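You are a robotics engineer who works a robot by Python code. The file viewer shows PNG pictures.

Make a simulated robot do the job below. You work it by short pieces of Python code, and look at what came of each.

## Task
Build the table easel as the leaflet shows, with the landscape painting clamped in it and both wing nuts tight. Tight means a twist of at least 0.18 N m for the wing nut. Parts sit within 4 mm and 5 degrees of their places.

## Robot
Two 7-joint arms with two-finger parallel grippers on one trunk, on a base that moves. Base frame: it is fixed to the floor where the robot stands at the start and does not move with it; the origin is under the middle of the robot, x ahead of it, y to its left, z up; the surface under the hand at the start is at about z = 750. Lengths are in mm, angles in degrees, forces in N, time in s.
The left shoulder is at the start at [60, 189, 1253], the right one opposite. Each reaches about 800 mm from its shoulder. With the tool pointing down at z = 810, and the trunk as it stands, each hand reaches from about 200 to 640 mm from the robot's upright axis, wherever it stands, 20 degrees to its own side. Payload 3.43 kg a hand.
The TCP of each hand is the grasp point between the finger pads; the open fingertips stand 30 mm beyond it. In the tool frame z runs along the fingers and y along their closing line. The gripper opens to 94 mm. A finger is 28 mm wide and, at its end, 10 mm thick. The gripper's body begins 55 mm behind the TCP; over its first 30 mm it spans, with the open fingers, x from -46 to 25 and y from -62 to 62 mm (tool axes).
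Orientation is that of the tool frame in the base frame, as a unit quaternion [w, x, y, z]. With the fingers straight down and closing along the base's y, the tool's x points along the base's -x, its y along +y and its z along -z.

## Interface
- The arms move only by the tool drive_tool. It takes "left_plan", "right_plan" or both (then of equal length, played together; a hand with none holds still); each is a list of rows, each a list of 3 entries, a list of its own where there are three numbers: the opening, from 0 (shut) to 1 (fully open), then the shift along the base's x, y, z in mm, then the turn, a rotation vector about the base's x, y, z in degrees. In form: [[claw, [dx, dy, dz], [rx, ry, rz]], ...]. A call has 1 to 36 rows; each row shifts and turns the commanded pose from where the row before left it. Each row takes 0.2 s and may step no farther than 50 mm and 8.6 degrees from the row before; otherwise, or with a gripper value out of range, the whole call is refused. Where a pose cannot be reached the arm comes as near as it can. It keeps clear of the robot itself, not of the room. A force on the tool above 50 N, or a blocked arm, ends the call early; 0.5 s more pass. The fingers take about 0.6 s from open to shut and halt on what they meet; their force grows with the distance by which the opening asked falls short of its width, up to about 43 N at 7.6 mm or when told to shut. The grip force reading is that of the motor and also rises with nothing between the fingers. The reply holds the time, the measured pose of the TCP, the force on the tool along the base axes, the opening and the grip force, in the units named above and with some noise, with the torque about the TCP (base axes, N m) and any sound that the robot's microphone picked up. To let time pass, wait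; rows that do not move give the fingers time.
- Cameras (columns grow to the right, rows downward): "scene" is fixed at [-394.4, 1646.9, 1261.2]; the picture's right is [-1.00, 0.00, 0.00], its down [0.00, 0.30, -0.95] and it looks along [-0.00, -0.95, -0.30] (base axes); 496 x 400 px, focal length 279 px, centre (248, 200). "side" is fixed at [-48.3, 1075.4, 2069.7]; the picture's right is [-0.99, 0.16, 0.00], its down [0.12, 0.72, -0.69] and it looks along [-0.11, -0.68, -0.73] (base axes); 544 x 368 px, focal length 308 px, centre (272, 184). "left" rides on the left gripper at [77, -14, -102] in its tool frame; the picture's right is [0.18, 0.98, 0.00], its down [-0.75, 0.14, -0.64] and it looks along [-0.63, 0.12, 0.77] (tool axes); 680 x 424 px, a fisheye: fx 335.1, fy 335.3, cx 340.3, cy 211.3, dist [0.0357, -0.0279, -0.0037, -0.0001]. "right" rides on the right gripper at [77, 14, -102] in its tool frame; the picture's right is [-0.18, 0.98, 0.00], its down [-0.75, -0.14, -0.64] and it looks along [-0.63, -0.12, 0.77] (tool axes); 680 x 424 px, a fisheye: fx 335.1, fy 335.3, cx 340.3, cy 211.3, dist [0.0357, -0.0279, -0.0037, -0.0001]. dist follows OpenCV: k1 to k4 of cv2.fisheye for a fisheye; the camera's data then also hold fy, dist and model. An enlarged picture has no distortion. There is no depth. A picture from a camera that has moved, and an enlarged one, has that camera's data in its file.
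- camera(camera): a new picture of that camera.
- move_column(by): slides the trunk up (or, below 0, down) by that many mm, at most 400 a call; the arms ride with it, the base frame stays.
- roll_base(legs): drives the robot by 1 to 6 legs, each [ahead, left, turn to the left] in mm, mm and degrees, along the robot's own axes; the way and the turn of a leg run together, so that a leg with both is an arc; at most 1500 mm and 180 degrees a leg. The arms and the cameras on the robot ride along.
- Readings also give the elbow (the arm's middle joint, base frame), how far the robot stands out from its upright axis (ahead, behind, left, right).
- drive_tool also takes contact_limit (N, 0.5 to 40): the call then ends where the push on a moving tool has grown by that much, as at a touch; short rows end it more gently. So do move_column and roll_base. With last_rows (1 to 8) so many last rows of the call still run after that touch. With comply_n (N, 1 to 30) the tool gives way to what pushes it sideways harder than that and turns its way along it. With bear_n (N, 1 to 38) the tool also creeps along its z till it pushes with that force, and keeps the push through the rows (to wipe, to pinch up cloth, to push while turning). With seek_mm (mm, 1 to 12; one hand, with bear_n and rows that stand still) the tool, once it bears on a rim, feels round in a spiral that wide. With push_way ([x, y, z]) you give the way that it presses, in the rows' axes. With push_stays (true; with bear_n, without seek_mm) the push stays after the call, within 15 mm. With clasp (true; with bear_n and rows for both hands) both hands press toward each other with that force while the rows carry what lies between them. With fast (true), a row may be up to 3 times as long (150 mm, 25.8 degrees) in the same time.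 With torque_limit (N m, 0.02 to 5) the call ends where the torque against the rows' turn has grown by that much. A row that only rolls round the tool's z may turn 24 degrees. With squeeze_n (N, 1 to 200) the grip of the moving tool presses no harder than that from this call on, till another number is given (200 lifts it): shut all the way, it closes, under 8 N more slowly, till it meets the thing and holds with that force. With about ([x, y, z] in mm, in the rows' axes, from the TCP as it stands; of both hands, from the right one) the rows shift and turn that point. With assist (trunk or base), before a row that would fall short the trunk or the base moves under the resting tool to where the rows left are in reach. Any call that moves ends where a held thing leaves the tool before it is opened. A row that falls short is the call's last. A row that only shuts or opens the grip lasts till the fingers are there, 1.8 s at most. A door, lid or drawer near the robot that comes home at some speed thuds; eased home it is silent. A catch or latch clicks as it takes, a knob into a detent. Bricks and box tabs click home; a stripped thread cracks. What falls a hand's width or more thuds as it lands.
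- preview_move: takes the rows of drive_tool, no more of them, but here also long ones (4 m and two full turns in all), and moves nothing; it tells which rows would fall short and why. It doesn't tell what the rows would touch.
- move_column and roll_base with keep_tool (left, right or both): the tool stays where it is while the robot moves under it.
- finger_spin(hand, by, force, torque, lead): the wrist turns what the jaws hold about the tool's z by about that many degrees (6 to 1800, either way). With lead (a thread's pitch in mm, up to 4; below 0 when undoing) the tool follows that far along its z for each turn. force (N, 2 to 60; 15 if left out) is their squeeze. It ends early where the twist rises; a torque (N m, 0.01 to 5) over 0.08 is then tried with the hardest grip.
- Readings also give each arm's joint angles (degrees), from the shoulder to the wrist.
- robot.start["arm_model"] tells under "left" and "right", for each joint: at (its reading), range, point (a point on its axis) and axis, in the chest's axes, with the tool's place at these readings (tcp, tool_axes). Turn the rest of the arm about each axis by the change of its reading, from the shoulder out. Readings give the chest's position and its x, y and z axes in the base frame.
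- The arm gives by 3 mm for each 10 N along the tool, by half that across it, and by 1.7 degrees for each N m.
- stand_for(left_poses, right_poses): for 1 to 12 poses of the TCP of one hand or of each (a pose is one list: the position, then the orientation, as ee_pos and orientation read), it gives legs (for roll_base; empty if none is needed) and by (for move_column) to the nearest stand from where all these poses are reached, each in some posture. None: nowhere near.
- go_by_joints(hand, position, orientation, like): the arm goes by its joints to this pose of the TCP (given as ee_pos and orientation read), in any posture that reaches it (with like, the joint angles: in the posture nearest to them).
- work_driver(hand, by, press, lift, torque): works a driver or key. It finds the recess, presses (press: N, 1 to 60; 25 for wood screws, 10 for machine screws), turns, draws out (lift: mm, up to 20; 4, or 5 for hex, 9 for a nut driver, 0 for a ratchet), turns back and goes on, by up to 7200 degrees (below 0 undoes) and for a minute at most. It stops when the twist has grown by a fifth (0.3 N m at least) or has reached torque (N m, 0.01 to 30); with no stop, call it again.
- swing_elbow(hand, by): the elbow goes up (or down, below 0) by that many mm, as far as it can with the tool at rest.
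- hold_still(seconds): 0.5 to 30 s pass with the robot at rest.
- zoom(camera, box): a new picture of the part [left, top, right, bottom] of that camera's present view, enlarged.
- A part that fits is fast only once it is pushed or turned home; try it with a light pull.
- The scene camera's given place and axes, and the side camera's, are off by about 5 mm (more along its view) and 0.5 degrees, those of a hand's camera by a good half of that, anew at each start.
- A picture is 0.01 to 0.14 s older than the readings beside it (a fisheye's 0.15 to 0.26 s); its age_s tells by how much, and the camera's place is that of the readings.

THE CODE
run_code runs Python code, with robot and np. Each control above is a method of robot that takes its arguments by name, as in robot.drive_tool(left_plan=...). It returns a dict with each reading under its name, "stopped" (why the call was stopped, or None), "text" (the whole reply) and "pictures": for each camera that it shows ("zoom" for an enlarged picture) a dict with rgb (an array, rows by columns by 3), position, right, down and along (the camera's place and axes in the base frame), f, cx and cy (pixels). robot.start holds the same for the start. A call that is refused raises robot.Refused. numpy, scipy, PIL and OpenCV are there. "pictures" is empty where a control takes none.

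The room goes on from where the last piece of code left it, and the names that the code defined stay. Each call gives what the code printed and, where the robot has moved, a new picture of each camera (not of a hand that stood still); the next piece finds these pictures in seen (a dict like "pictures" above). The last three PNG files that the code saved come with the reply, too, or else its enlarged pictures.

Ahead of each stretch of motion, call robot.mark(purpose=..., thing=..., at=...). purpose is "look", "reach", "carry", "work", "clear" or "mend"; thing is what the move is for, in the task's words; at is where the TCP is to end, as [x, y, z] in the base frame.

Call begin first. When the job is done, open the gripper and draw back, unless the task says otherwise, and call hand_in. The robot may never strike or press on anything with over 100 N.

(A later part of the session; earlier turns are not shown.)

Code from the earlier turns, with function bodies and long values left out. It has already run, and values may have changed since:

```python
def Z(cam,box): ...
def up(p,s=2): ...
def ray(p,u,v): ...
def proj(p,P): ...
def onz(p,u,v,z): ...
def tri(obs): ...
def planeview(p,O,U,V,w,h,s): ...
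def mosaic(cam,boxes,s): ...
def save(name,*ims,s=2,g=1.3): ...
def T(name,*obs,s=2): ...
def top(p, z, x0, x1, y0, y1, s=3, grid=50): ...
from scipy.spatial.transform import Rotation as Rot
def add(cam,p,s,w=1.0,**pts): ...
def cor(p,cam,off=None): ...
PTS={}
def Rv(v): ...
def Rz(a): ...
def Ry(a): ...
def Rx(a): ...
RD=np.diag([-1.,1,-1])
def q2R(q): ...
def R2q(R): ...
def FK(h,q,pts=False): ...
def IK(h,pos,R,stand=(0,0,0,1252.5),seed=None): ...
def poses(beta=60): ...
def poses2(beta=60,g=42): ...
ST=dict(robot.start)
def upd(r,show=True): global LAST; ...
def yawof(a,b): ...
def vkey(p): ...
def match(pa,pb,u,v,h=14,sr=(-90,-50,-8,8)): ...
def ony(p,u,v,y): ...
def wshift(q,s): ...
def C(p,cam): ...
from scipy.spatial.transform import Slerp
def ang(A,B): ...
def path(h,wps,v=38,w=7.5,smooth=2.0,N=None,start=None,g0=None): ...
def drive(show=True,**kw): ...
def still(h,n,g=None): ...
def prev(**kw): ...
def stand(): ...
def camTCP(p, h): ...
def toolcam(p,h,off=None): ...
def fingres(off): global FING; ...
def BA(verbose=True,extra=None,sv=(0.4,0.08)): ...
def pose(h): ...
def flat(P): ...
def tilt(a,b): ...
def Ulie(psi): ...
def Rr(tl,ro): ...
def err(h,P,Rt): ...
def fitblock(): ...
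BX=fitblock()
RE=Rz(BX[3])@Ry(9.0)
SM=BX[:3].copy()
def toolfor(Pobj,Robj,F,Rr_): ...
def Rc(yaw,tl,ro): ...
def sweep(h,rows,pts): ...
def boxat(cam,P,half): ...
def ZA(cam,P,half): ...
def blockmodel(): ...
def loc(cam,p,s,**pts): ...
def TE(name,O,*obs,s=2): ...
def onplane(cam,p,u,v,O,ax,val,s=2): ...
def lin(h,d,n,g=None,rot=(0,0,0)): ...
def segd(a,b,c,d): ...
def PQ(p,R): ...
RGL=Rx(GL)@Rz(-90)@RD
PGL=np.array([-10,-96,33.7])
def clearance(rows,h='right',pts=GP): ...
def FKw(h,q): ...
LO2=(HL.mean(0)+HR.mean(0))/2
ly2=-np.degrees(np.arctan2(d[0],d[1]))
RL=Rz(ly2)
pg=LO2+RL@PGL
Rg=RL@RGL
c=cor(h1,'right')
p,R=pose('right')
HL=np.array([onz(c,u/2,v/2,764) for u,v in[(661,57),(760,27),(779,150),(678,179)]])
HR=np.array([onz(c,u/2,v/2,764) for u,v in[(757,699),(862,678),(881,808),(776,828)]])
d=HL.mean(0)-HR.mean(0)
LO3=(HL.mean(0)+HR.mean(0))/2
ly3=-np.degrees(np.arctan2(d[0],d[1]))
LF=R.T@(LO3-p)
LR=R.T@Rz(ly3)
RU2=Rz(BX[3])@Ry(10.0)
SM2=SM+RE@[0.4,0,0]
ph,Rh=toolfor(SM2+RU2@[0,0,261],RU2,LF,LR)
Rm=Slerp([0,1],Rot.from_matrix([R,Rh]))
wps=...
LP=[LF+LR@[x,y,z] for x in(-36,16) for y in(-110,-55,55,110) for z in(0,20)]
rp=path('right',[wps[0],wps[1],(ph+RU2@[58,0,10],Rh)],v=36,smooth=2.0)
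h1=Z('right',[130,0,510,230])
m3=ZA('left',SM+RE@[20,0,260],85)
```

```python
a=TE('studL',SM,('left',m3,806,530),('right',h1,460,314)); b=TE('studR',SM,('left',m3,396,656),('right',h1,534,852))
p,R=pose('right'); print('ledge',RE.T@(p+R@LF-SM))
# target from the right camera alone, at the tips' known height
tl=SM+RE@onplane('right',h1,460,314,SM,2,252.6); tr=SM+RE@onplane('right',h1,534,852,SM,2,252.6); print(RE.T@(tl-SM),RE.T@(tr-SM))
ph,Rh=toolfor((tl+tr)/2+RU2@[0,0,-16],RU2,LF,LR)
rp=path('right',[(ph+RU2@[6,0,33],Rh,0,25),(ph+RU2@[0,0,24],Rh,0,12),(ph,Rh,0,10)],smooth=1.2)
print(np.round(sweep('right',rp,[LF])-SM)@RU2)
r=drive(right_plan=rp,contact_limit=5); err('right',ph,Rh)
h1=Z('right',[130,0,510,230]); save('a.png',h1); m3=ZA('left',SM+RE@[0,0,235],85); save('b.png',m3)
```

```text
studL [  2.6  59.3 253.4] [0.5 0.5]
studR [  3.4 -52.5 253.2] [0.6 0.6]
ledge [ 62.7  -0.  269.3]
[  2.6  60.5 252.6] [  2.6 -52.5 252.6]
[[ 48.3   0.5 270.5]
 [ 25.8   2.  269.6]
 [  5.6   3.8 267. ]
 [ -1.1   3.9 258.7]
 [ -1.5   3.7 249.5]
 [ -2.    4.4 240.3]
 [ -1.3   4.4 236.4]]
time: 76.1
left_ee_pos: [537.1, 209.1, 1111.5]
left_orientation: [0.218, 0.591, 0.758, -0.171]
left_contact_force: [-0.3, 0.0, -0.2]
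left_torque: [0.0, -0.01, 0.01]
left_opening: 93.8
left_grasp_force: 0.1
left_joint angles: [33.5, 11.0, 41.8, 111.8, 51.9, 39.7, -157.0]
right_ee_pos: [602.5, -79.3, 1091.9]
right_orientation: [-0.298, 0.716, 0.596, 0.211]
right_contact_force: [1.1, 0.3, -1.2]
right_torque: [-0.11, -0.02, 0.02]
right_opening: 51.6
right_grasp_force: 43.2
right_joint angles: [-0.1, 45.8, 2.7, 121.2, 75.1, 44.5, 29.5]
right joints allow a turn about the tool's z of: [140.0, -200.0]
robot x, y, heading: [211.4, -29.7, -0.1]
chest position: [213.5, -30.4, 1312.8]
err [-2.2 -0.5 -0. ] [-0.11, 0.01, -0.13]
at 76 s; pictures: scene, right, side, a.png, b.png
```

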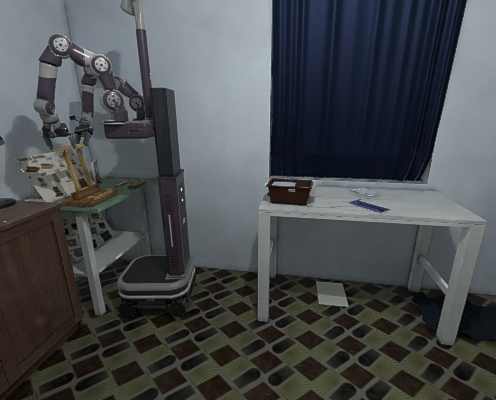

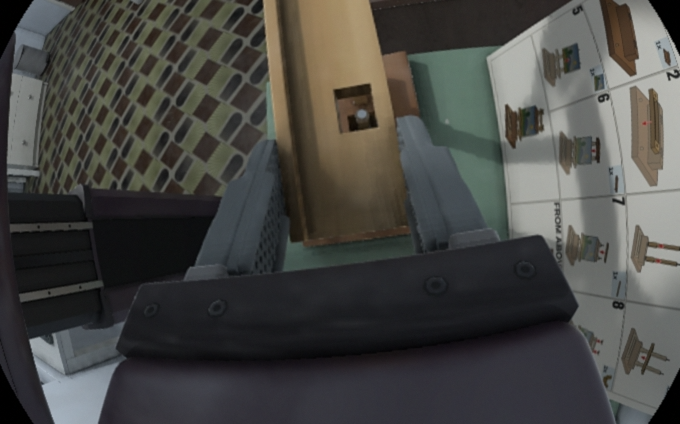

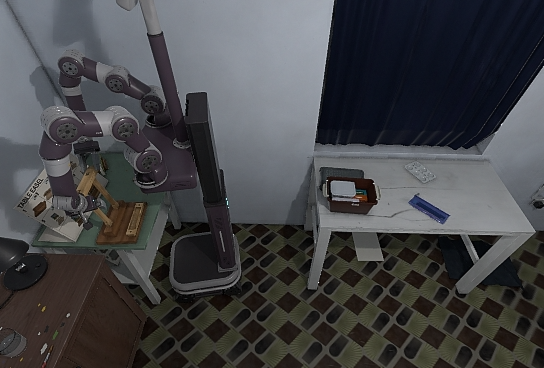

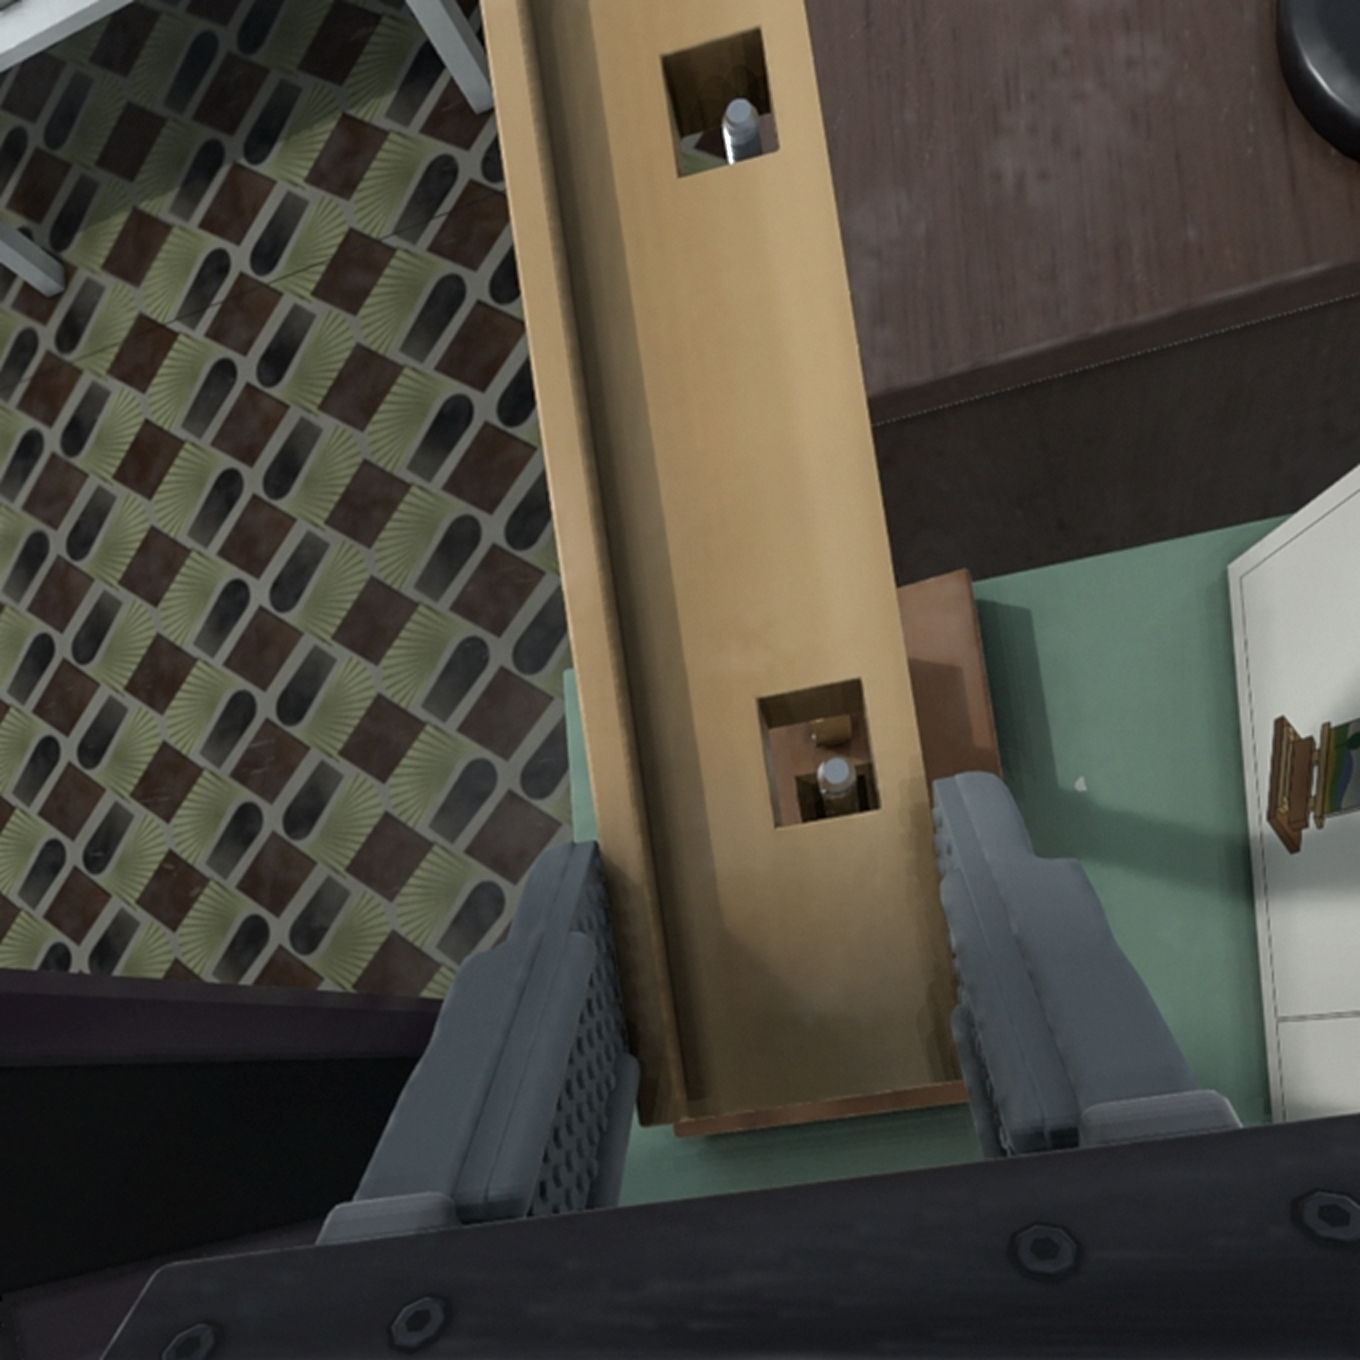

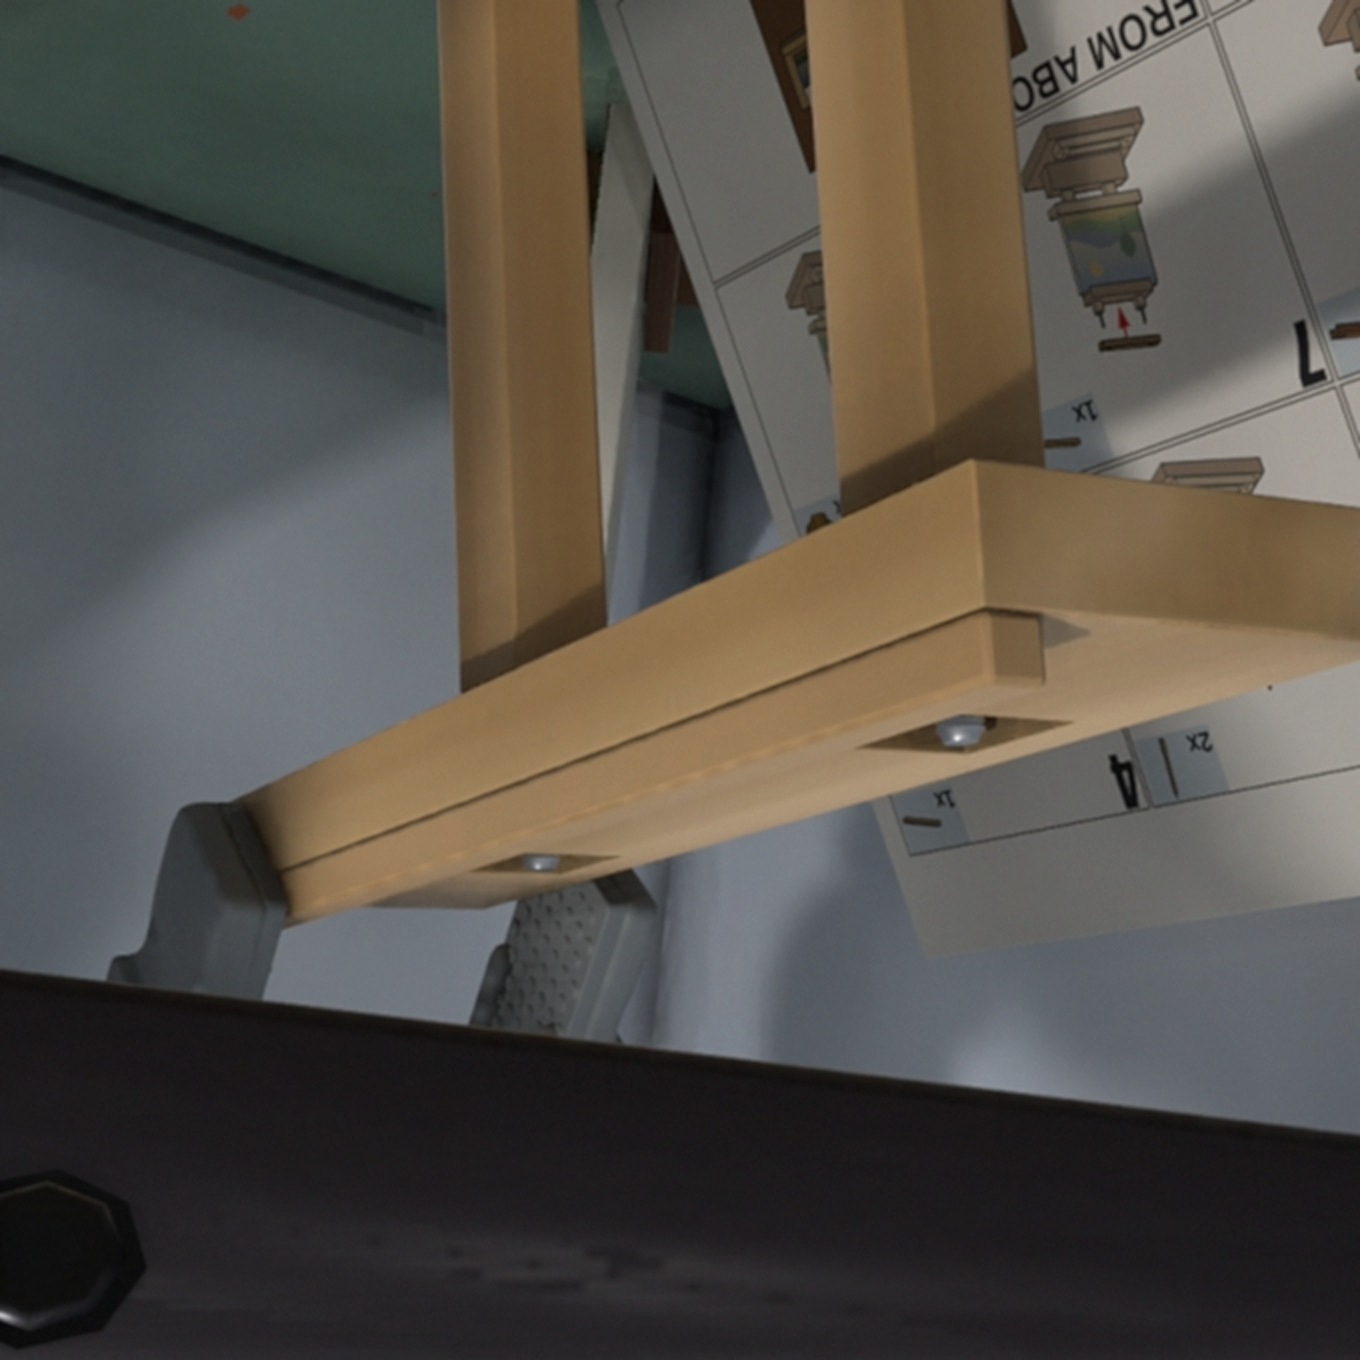

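```python
q=toolcam(h1,'right')
def inobj(q,u,v,F,Ro,ax,val,s=2):
    o=Ro.T@(q['position']-F); d=Ro.T@ray(q,u/s,v/s); return o+d*(val-o[ax])/d[ax]
hL=np.mean([inobj(q,u,v,LF,LR,2,14) for u,v in[(661,57),(761,28),(779,150),(678,178)]],0); hR=np.mean([inobj(q,u,v,LF,LR,2,14) for u,v in[(757,699),(862,678),(881,808),(776,828)]],0)
sL=inobj(q,739,111,LF,LR,2,14.5); sR=inobj(q,835,771,LF,LR,2,14.5); print(sL-hL,sR-hR)
off=(sL+sR-hL-hR)/2; p,R=pose('right'); print('ledge now',RE.T@(p+R@LF-SM),np.degrees(Rot.from_matrix(RE.T@R@LR).as_rotvec()))
d0=R@LR@[off[0],off[1],0]; here=p+R@LF+d0; seat=SM+RE@[0.6,0,28.2]; dirn=(seat-here)/np.linalg.norm(seat-here); print(RE.T@(here-SM),RE.T@dirn*100,np.linalg.norm(seat-here))
rp=lin('right',d0+dirn*4,1,rot=(-0.1,0,0))+lin('right',dirn*86,18)
r=drive(right_plan=rp,contact_limit=6)
def rep(F=None):
    p,R=pose('right'); print('obj',RE.T@(p+R@F-SM) if F is not None else '','F',RE.T@np.array(ST['right_contact_force']),'T(Ncm)',RE.T@np.array(ST['right_torque'])*100)
rep(LF); h1=Z('right',[130,0,510,230]); save('a.png',h1,ZA('left',SM+RE@[0,0,160],85),s=1.4)
```

```text
[ 3.  -2.8  0.5] [ 2.1 -3.5  0.5]
ledge now [  4.2   4.8 237.1] [0.1 1.  0.1]
[  6.8   1.7 237.1] [  -3.    -0.8 -100. ] 208.95778469158654
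time: 80.4
left_ee_pos: [537.0, 209.1, 1111.5]
left_orientation: [0.218, 0.591, 0.758, -0.171]
left_contact_force: [0.5, 0.4, 0.4]
left_torque: [0.0, 0.01, 0.02]
left_opening: 93.8
left_grasp_force: 0.1
left_joint angles: [33.5, 11.0, 41.9, 111.9, 51.9, 39.7, -157.0]
right_ee_pos: [586.0, -81.3, 1003.2]
right_orientation: [-0.297, 0.716, 0.595, 0.211]
right_contact_force: [0.3, -0.3, -1.9]
right_torque: [-0.1, -0.01, -0.05]
right_opening: 51.6
right_grasp_force: 42.8
right_joint angles: [0.2, 57.6, 10.1, 113.7, 87.1, 42.7, 12.7]
right joints allow a turn about the tool's z of: [160.0, -190.0]
robot x, y, heading: [211.4, -29.7, -0.1]
chest position: [213.6, -30.4, 1312.8]
obj [  0.9   1.2 147. ] F [ 0.6 -0.3 -1.8] T(Ncm) [-8.9 -2.1 -6.5]
at 80 s; pictures: scene, right, side, a.png
```

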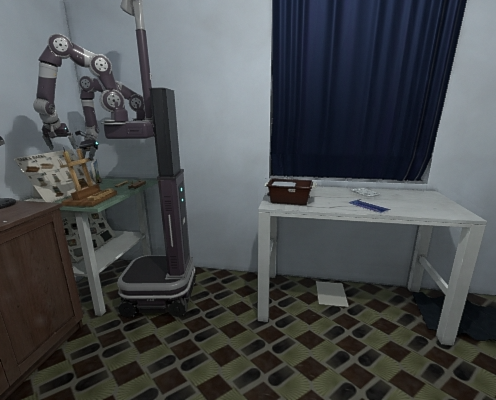

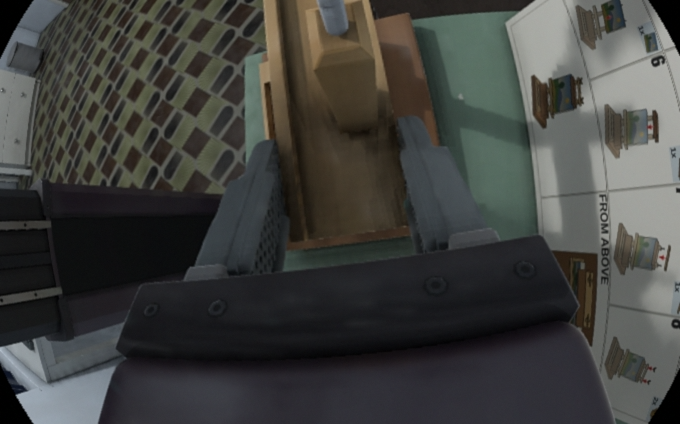

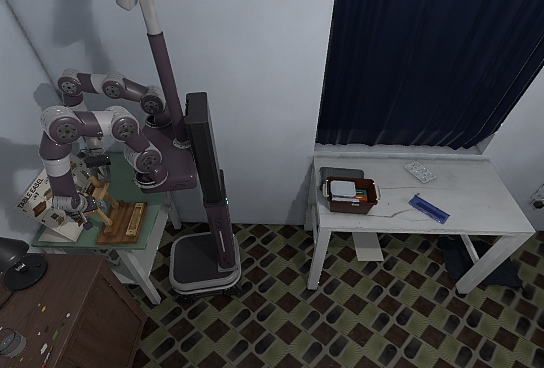

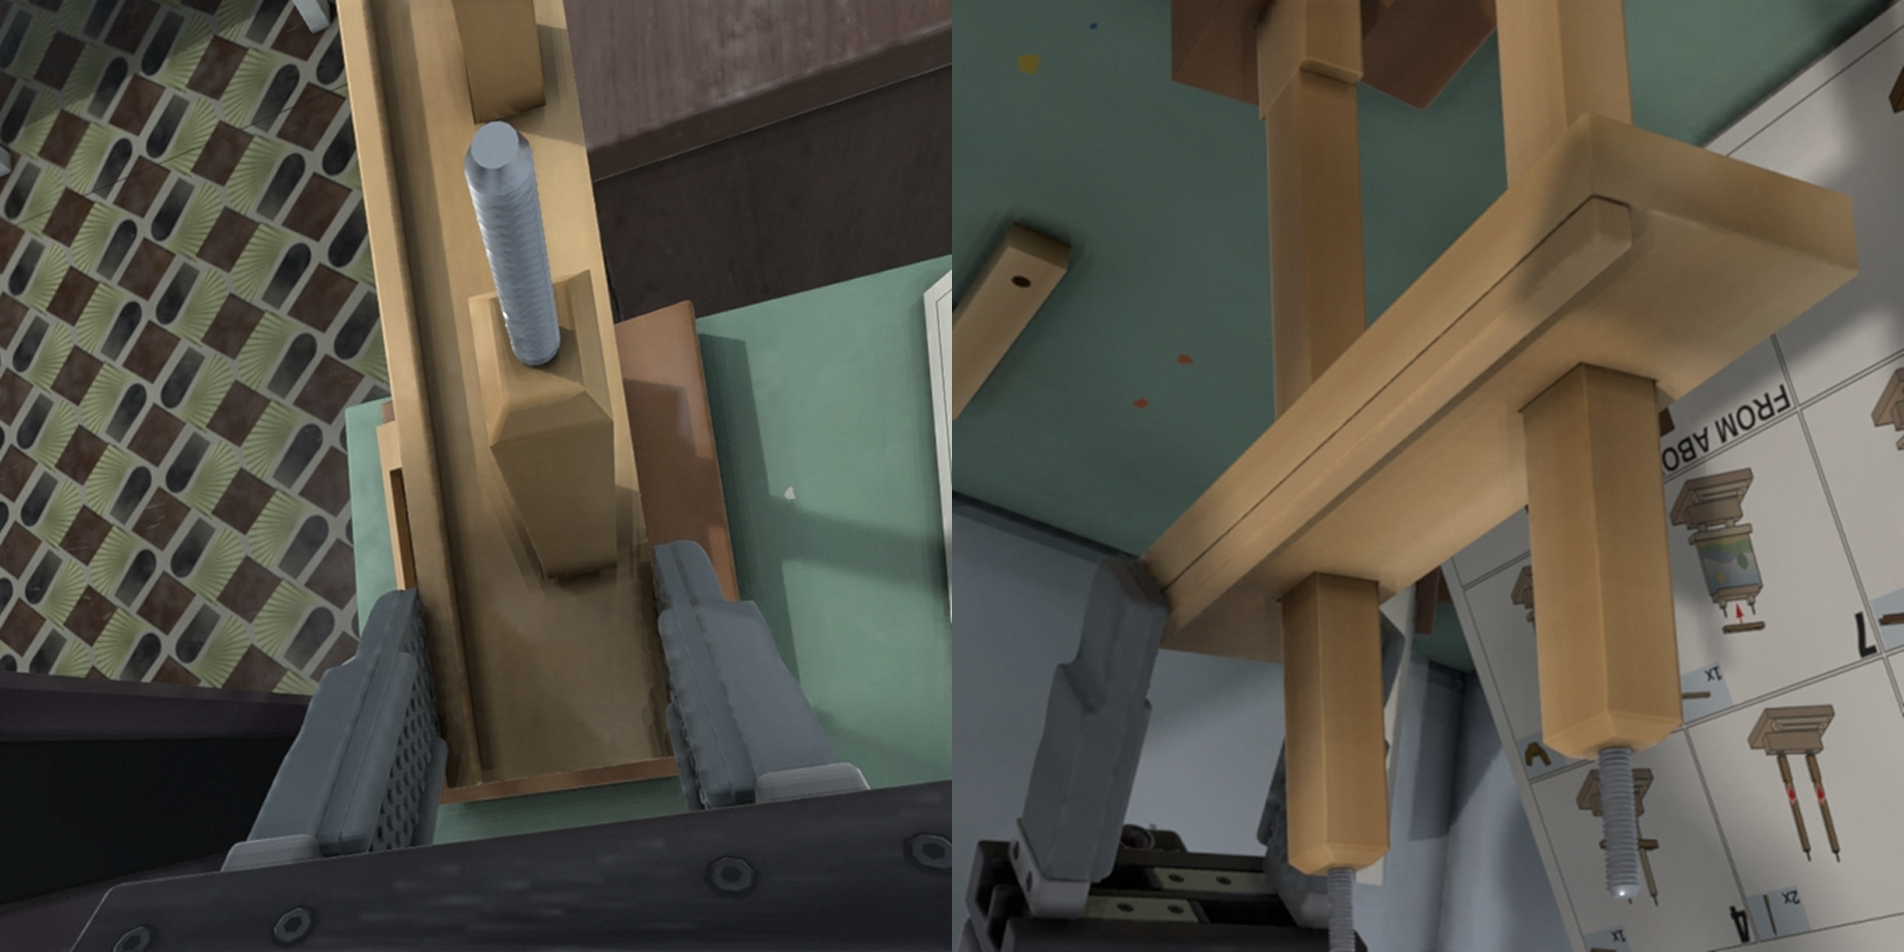

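```python
m3=ZA('left',SM+RE@[0,0,160],85)
tip=onplane('left',m3,1625-952,893,SM,1,56,s=1.4); hb=onplane('left',m3,1584-952,364,SM,1,66.2,s=1.4); sh=onplane('left',m3,1303-952,62,SM,1,-40.6,s=1.4); print(tip,hb,sh)
slope=((hb[0]+8.4)-(sh[0]+8))/(hb[2]-sh[2]); print(np.degrees(slope))
dirn=RE@np.array([-slope*0.8,-0.005,-1]); 
r=drive(right_plan=lin('right',dirn*126,25),contact_limit=7)
rep(LF); h1=Z('right',[130,0,510,230]); m3=ZA('left',SM+RE@[0,0,45],85); save('a.png',h1,m3,s=1.4)
```

```text
[  3.3  56.  252.4] [ -6.3  66.2 160.8] [ -9.2 -40.6  29.8]
1.4646309257960108
time: 86.0
left_ee_pos: [537.1, 209.1, 1111.4]
left_orientation: [0.218, 0.591, 0.758, -0.171]
left_contact_force: [1.1, 0.3, 0.0]
left_torque: [0.01, 0.01, 0.01]
left_opening: 93.8
left_grasp_force: 0.0
left_joint angles: [33.5, 11.0, 41.8, 111.9, 51.9, 39.7, -157.0]
right_ee_pos: [565.1, -78.5, 887.2]
right_orientation: [-0.297, 0.716, 0.595, 0.211]
right_contact_force: [0.4, -0.9, 0.1]
right_torque: [-0.06, 0.0, -0.08]
right_opening: 51.6
right_grasp_force: 42.9
right_joint angles: [-0.2, 76.3, 15.8, 97.3, 96.1, 43.0, 1.0]
right joints allow a turn about the tool's z of: [170.0, -210.0]
robot x, y, heading: [211.4, -29.7, -0.1]
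chest position: [213.6, -30.4, 1312.8]
stopped in row 25 (right hand): the force on the tool changed by as much as was asked; the commanded pose now lies on the row's line, as far along as the tool got
obj [-0.   2.8 29.1] F [ 0.5 -0.9  0.2] T(Ncm) [-4.6 -0.7 -8.8]
at 86 s; pictures: scene, right, side, a.png
```

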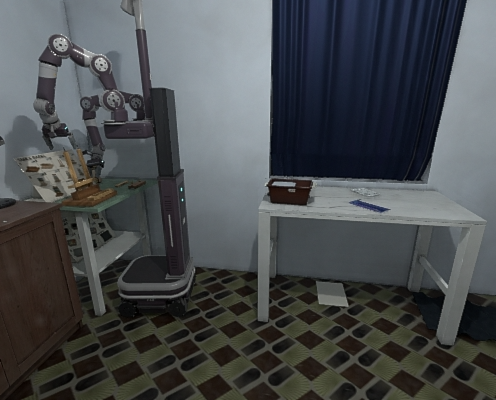

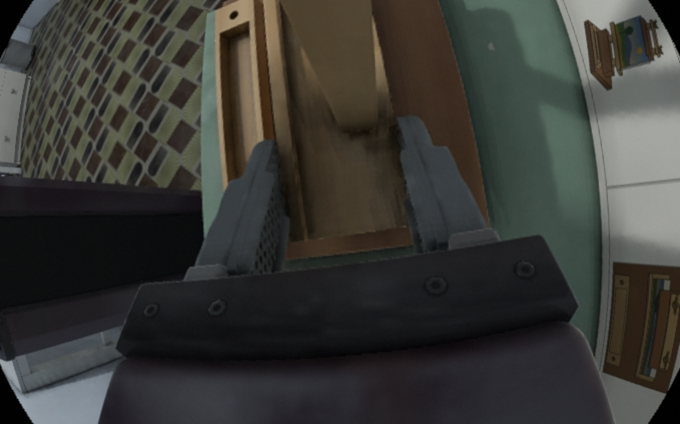

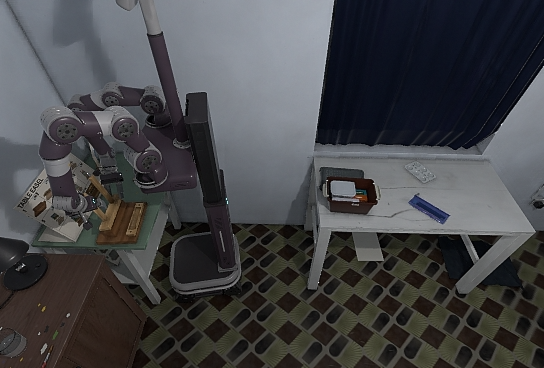

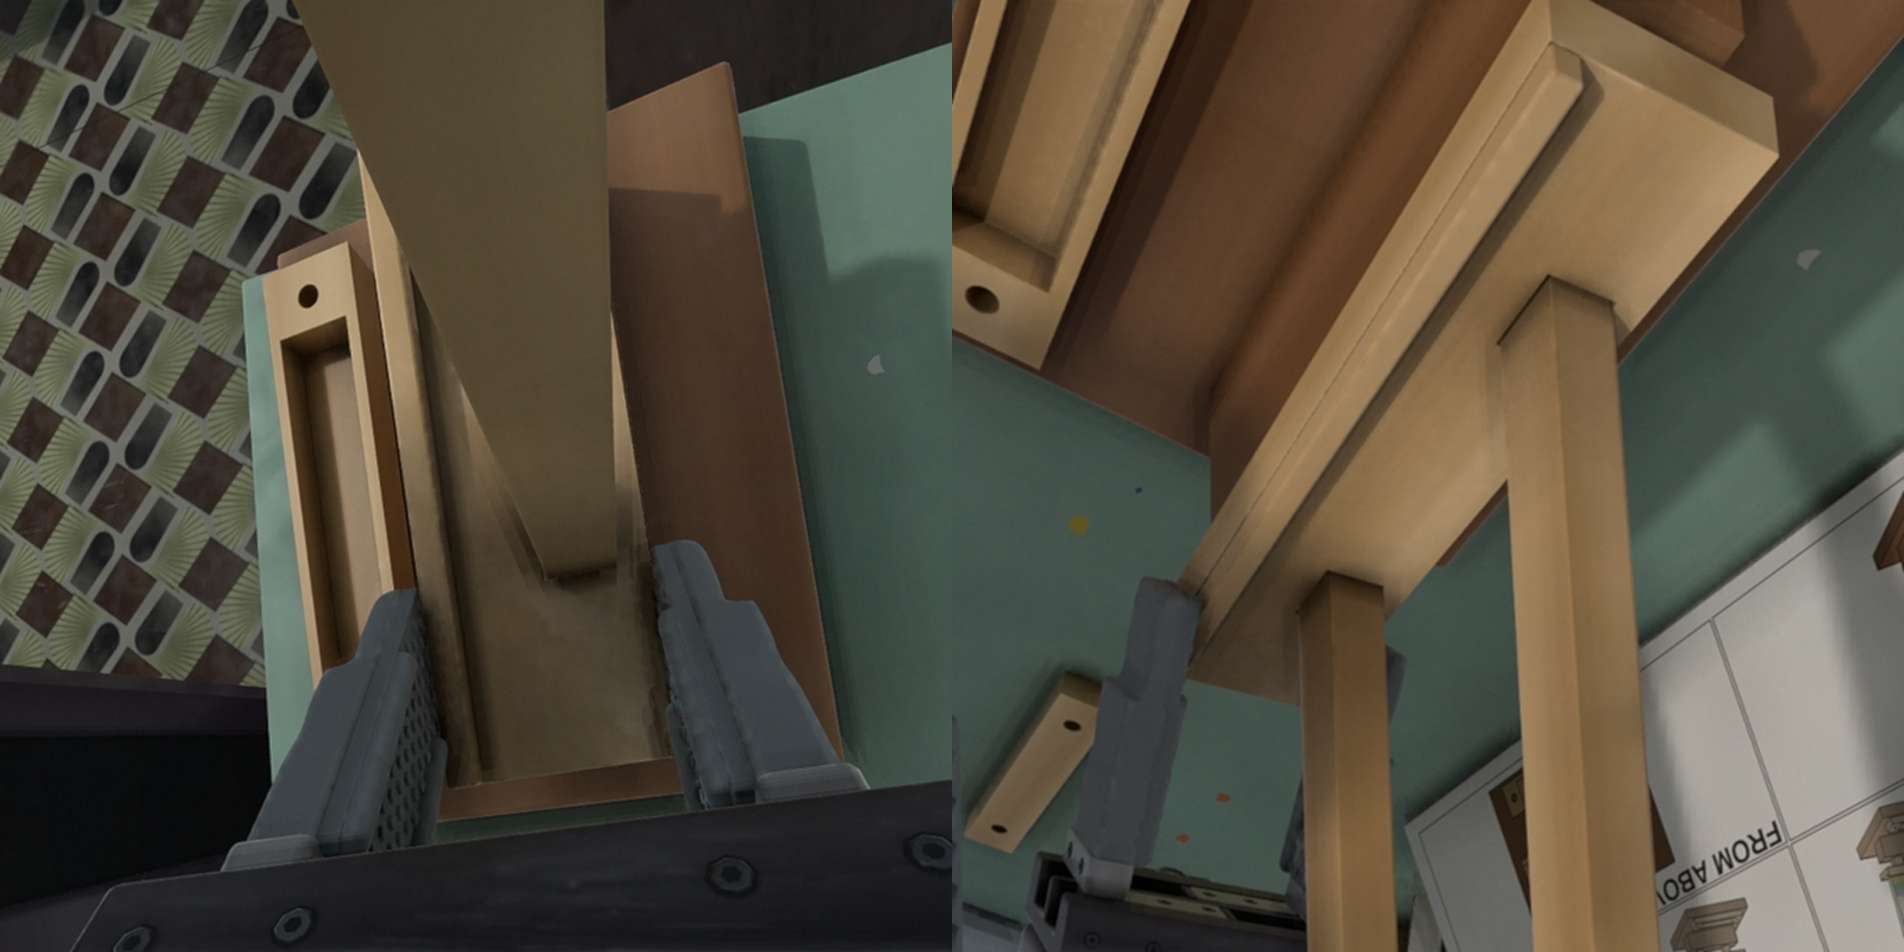

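```python
for n in('pTLF','pTLB','pTRF','pTRB','pBLF'): print(n,PTS[n])
print('ledge top at left/right hole',onplane('left',m3,1548-952,275,SM,1,65.5,s=1.4),onplane('left',m3,1327-952,571,SM,1,-44.5,s=1.4))
PT=np.mean([PTS[n] for n in('pTLF','pTLB','pTRF','pTRB')],0); d=PTS['pTLF']+PTS['pTLB']-PTS['pTRF']-PTS['pTRB']; pyaw=-np.degrees(np.arctan2(d[0],d[1])); print(PT,pyaw,np.linalg.norm(d)/2)
RP=Rz(pyaw); RGP=Rz(-90)@RD; pg=PT+RP@[0,5,9]; Rg=RP@RGP; hov=pg+[0,0,48]
p,R=pose('right'); Rm=Slerp([0,1],Rot.from_matrix([R,Rg]))
wps=[(p+RE@[0,-55,25],R,0.68,25),([620,-270,965],Rm(0.4).as_matrix(),0.6),(hov+[-25,25,22],Rg,0.48),(hov,Rg,0.48,20)]
rp=path('right',wps,v=40,smooth=2.0,g0=0.68); print(len(rp),clearance(rp))
print(robot.preview_move(right_plan=rp+lin('right',pg-hov,2))['text'])
```

```text
pTLF [ 713.6 -368.8  905.8]
pTLB [ 727.5 -364.   906. ]
pTRF [ 782.3 -555.2  906.3]
pTRB [ 796.8 -551.   906.1]
pBLF [ 714.1 -369.2  758.5]
ledge top at left/right hole [-9.3 65.5 41.7] [ -9.1 -44.5  41.7]
[ 755.  -459.8  906. ] 20.283759326204144 199.02902216138426
16 [16, 30, 46, 72, 97, 121, 145, 168, 192, 217, 244, 271, 294, 311, 321, 325]
every row is in reach
at 86 s; pictures: scene, side
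```

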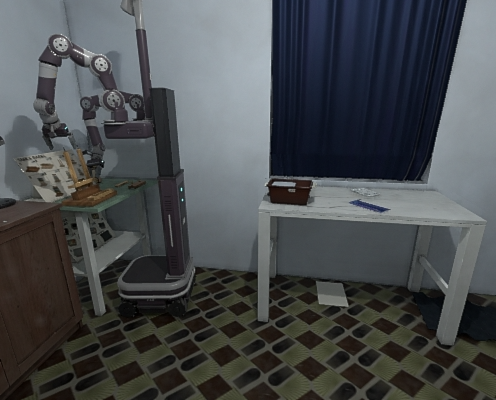

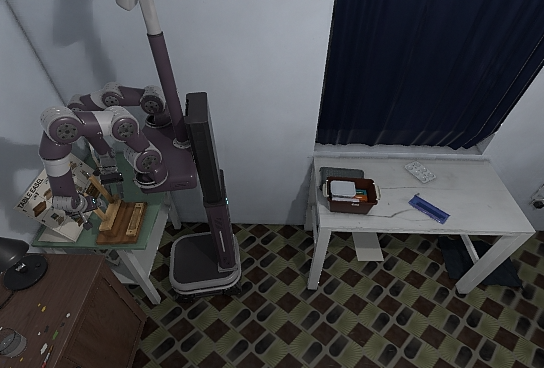

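```python
robot.mark(purpose='clear',thing='ledge',at=[float(a) for a in p])
r=drive(show=False,right_plan=still('right',1,0.68))
robot.mark(purpose='reach',thing='landscape painting',at=[float(a) for a in pg])
r=drive(right_plan=rp); err('right',hov,Rg)
h1=Z('right',[170,0,510,275]); save('a.png',h1); save('b.png',ZA('scene',SM+RE@[0,0,100],42),s=2.5)
```

```text
time: 90.3
left_ee_pos: [536.8, 206.8, 1110.9]
left_orientation: [0.218, 0.591, 0.758, -0.171]
left_contact_force: [-0.4, -0.8, -0.1]
left_torque: [0.0, 0.05, 0.0]
left_opening: 93.8
left_grasp_force: 0.1
left_joint angles: [33.5, 11.0, 41.9, 111.9, 51.9, 39.7, -157.0]
right_ee_pos: [752.5, -457.7, 962.3]
right_orientation: [0.0, 0.572, 0.82, 0.003]
right_contact_force: [0.5, 0.1, -0.6]
right_torque: [-0.02, 0.02, -0.04]
right_opening: 45.1
right_grasp_force: 0.0
right_joint angles: [26.6, 83.8, -8.8, 60.7, 0.6, 44.1, 42.7]
right joints allow a turn about the tool's z of: [130.0, -210.0]
robot x, y, heading: [211.4, -29.7, -0.1]
chest position: [213.9, -32.1, 1312.6]
err [-0.1  2.8  1.8] [-0.4, 0.06, -0.0]
at 90 s; pictures: scene, right, side, a.png, b.png
```

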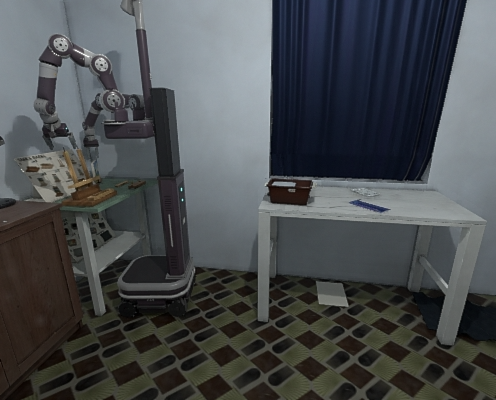

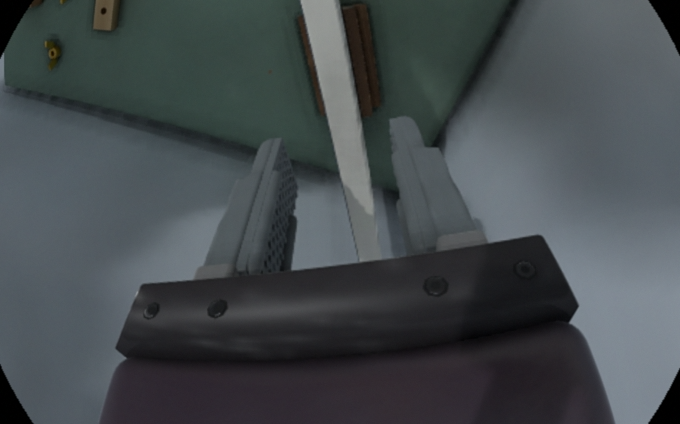

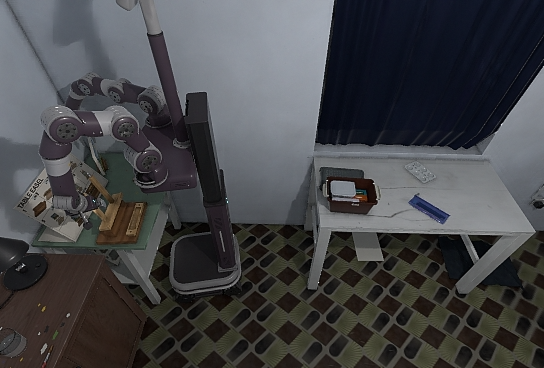

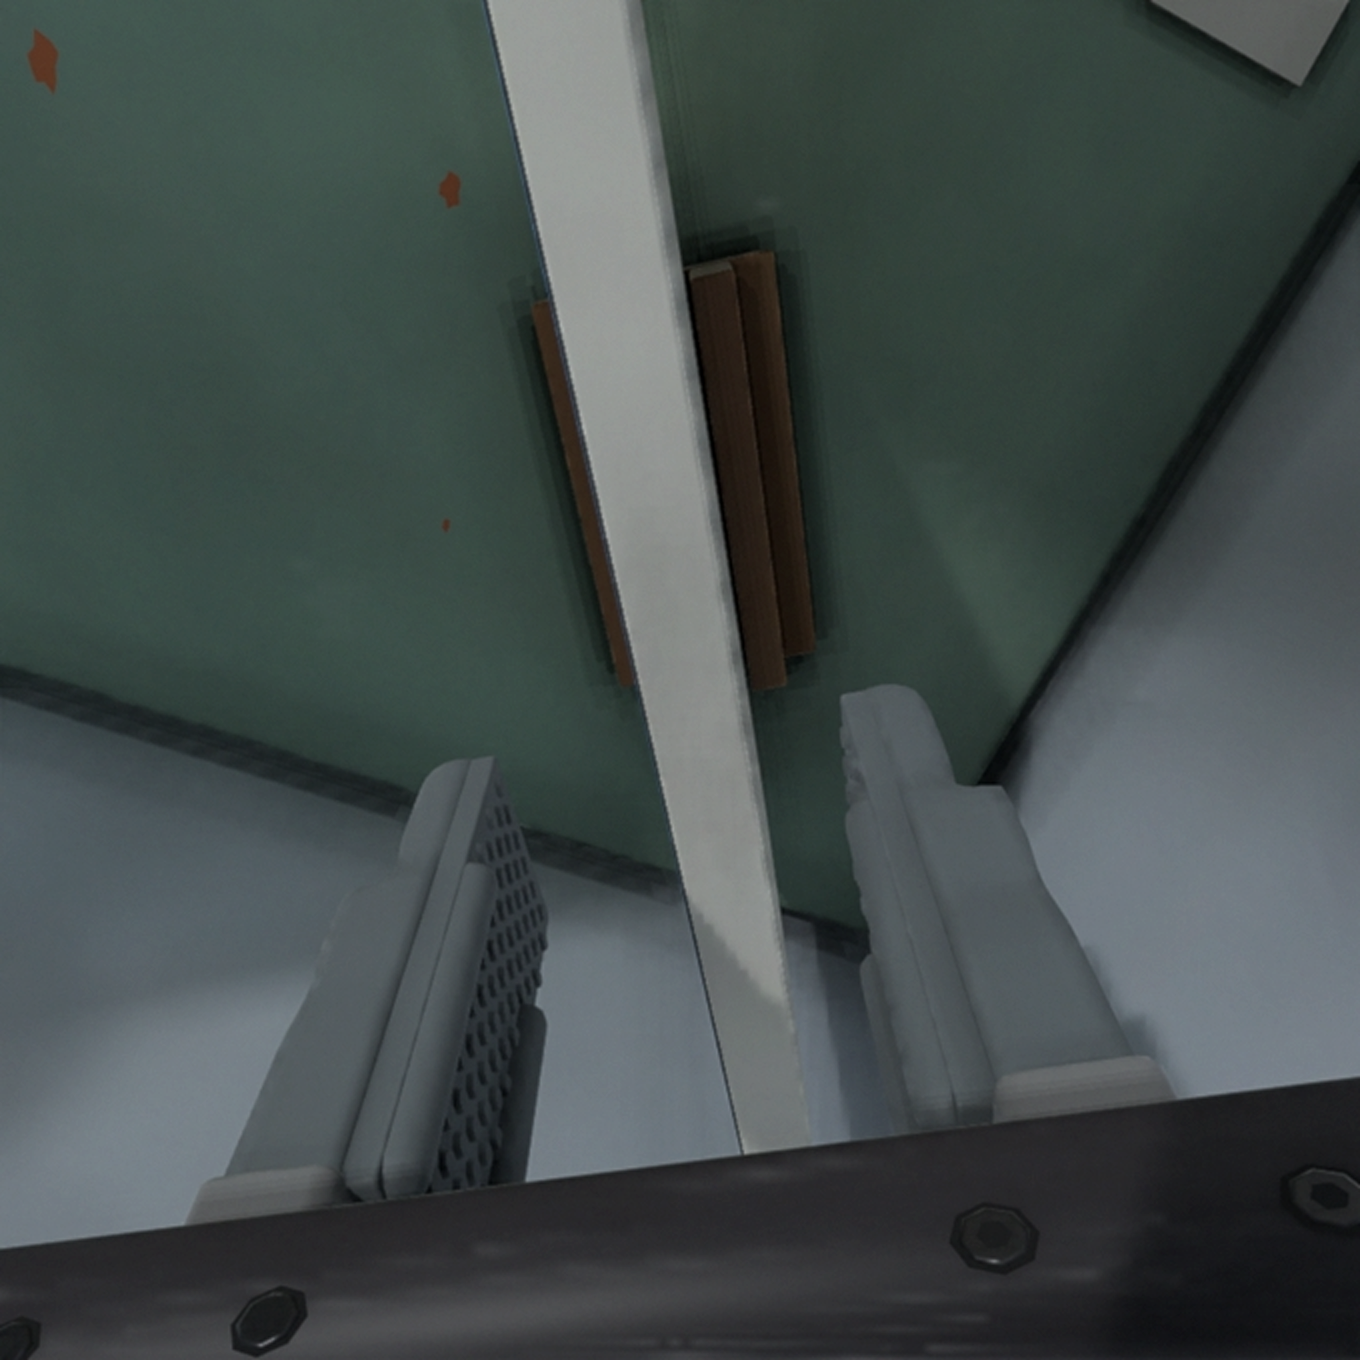

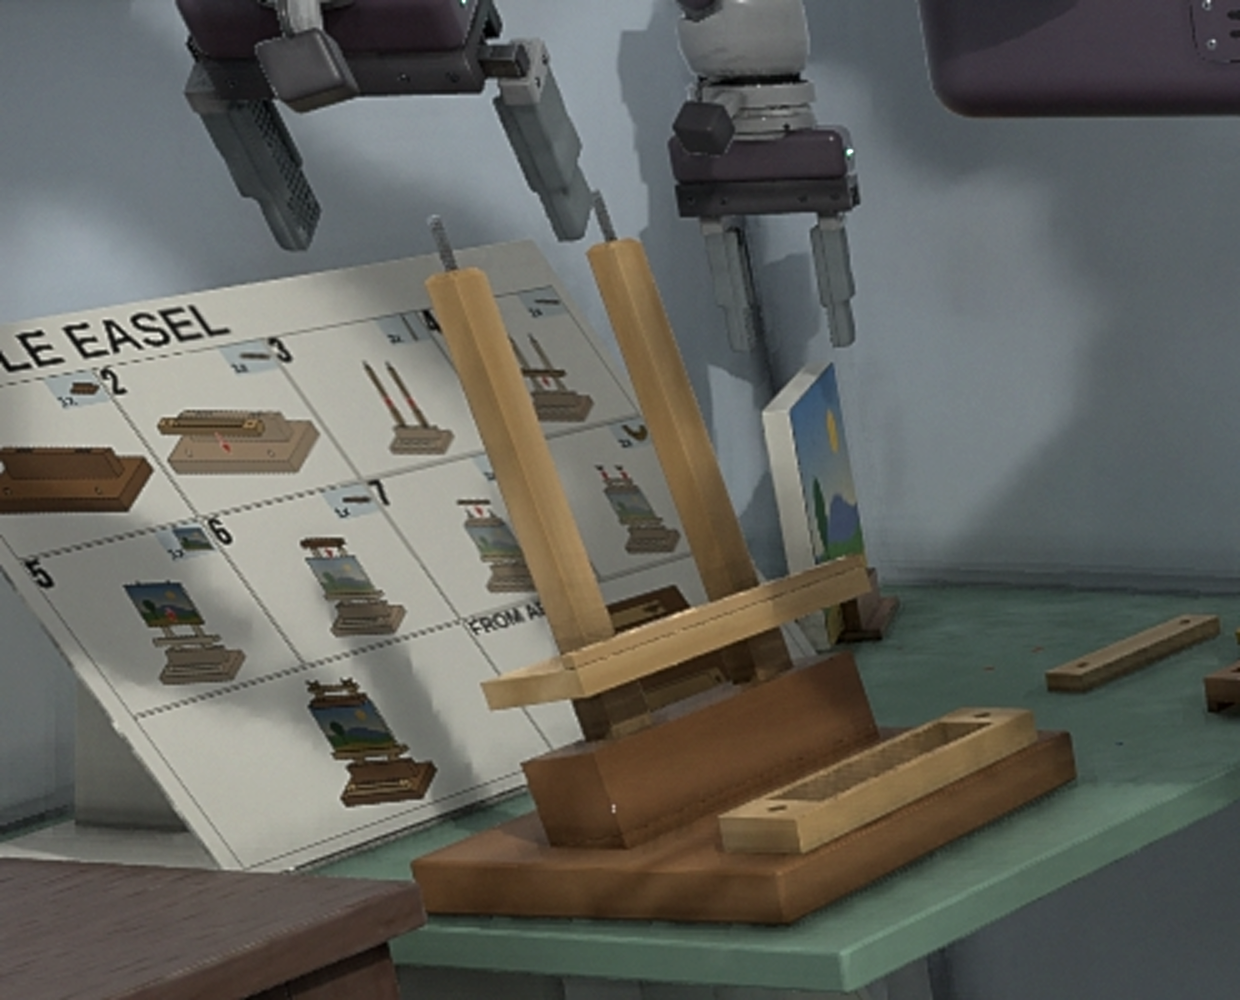

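```python
h2=Z('right',[60,0,480,140]); save('a.png',h2)
c=cor(h1,'right'); E=np.array([onz(c,u/2,v/2,906) for u,v in[(486,0),(642,0),(745,1154),(811,1146)]]); print((E-PT)@RP)
print(proj(cor(h2,'right'),np.array([PTS['pTLF'],PTS['pTLB']]))*2)
```

```text
[[ -5.9  90.5  -0. ]
 [ 10.6  87.4  -0. ]
 [ -5.2 -97.5  -0. ]
 [  9.3 -97.7  -0. ]]
[[831.4 374.1]
 [927.6 350.6]]
at 90 s; pictures: a.png
```

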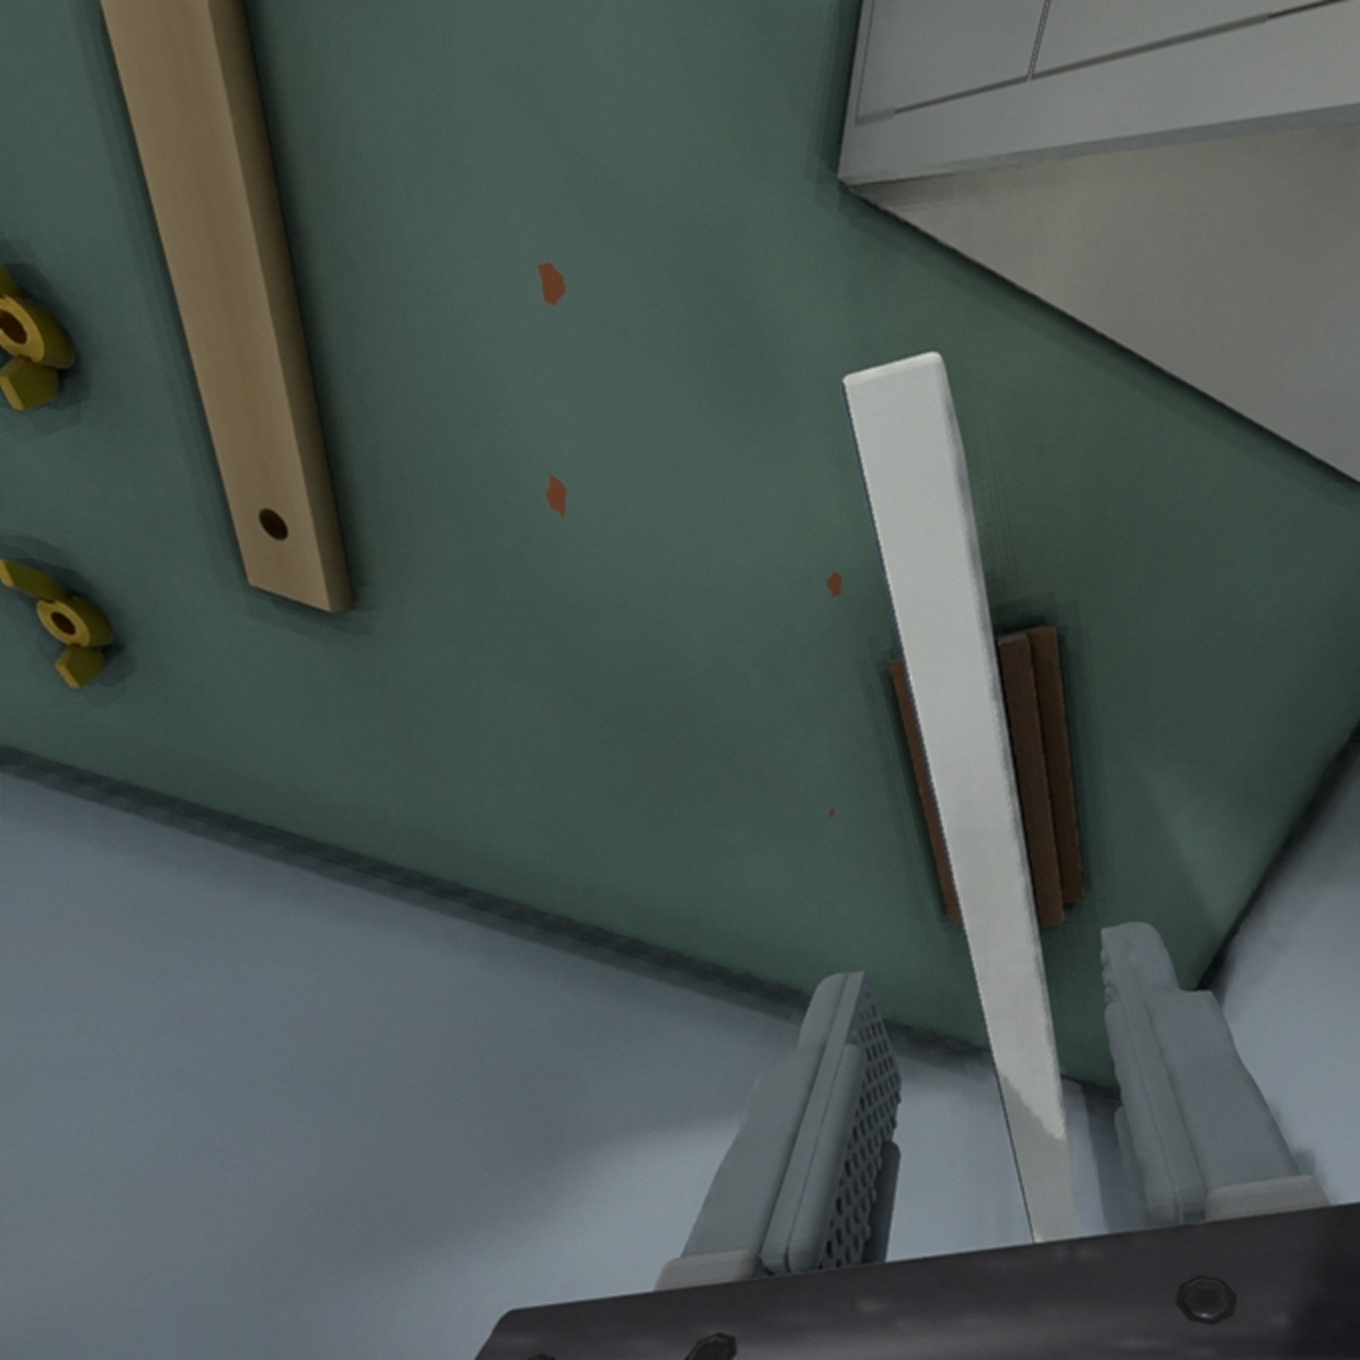

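```python
c=cor(h2,'right'); print((np.array([onz(c,u/2,v/2,906) for u,v in[(843,378),(941,351)]])-PT)@RP)
pg=PT+RP@[1.9,4.5,9]
rp=path('right',[(pg+[0,0,22],Rg,0.4),(pg,Rg,0.36,14)],v=22,smooth=1.5)+still('right',2,0.0)
r=drive(right_plan=rp,squeeze_n=28); err('right',pg,Rg)
h2=Z('right',[60,0,480,140]); save('a.png',h2); pz=ZA('left',PT-[0,0,70],50); save('b.png',pz,ZA('scene',PT-[0,0,60],25),s=1.4)
```

```text
[[-5.8 98.9 -0. ]
 [ 9.3 99.  -0. ]]
time: 92.9
left_ee_pos: [536.9, 207.0, 1110.8]
left_orientation: [0.218, 0.591, 0.758, -0.171]
left_contact_force: [-0.4, -0.8, 0.2]
left_mean force: [-0.2, 0.41, 0.26]
left_torque: [0.0, 0.03, -0.03]
left_opening: 93.8
left_grasp_force: 0.2
left_joint angles: [33.5, 11.0, 41.9, 111.9, 51.9, 39.7, -157.0]
right_ee_pos: [754.3, -453.9, 916.2]
right_orientation: [0.001, 0.572, 0.82, -0.003]
right_contact_force: [-0.7, 0.3, 0.6]
right_mean force: [-0.04, -0.13, 0.38]
right_torque: [0.03, 0.03, 0.0]
right_opening: 15.5
right_grasp_force: 25.8
right_joint angles: [25.9, 91.8, -8.6, 52.6, -0.4, 44.0, 44.3]
right joints allow a turn about the tool's z of: [120.0, -210.0]
robot x, y, heading: [211.4, -29.7, -0.1]
chest position: [213.9, -32.0, 1312.7]
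err [-0.3 -0.7 -1.3] [0.33, -0.14, 0.15]
at 93 s; pictures: scene, right, side, a.png, b.png
```

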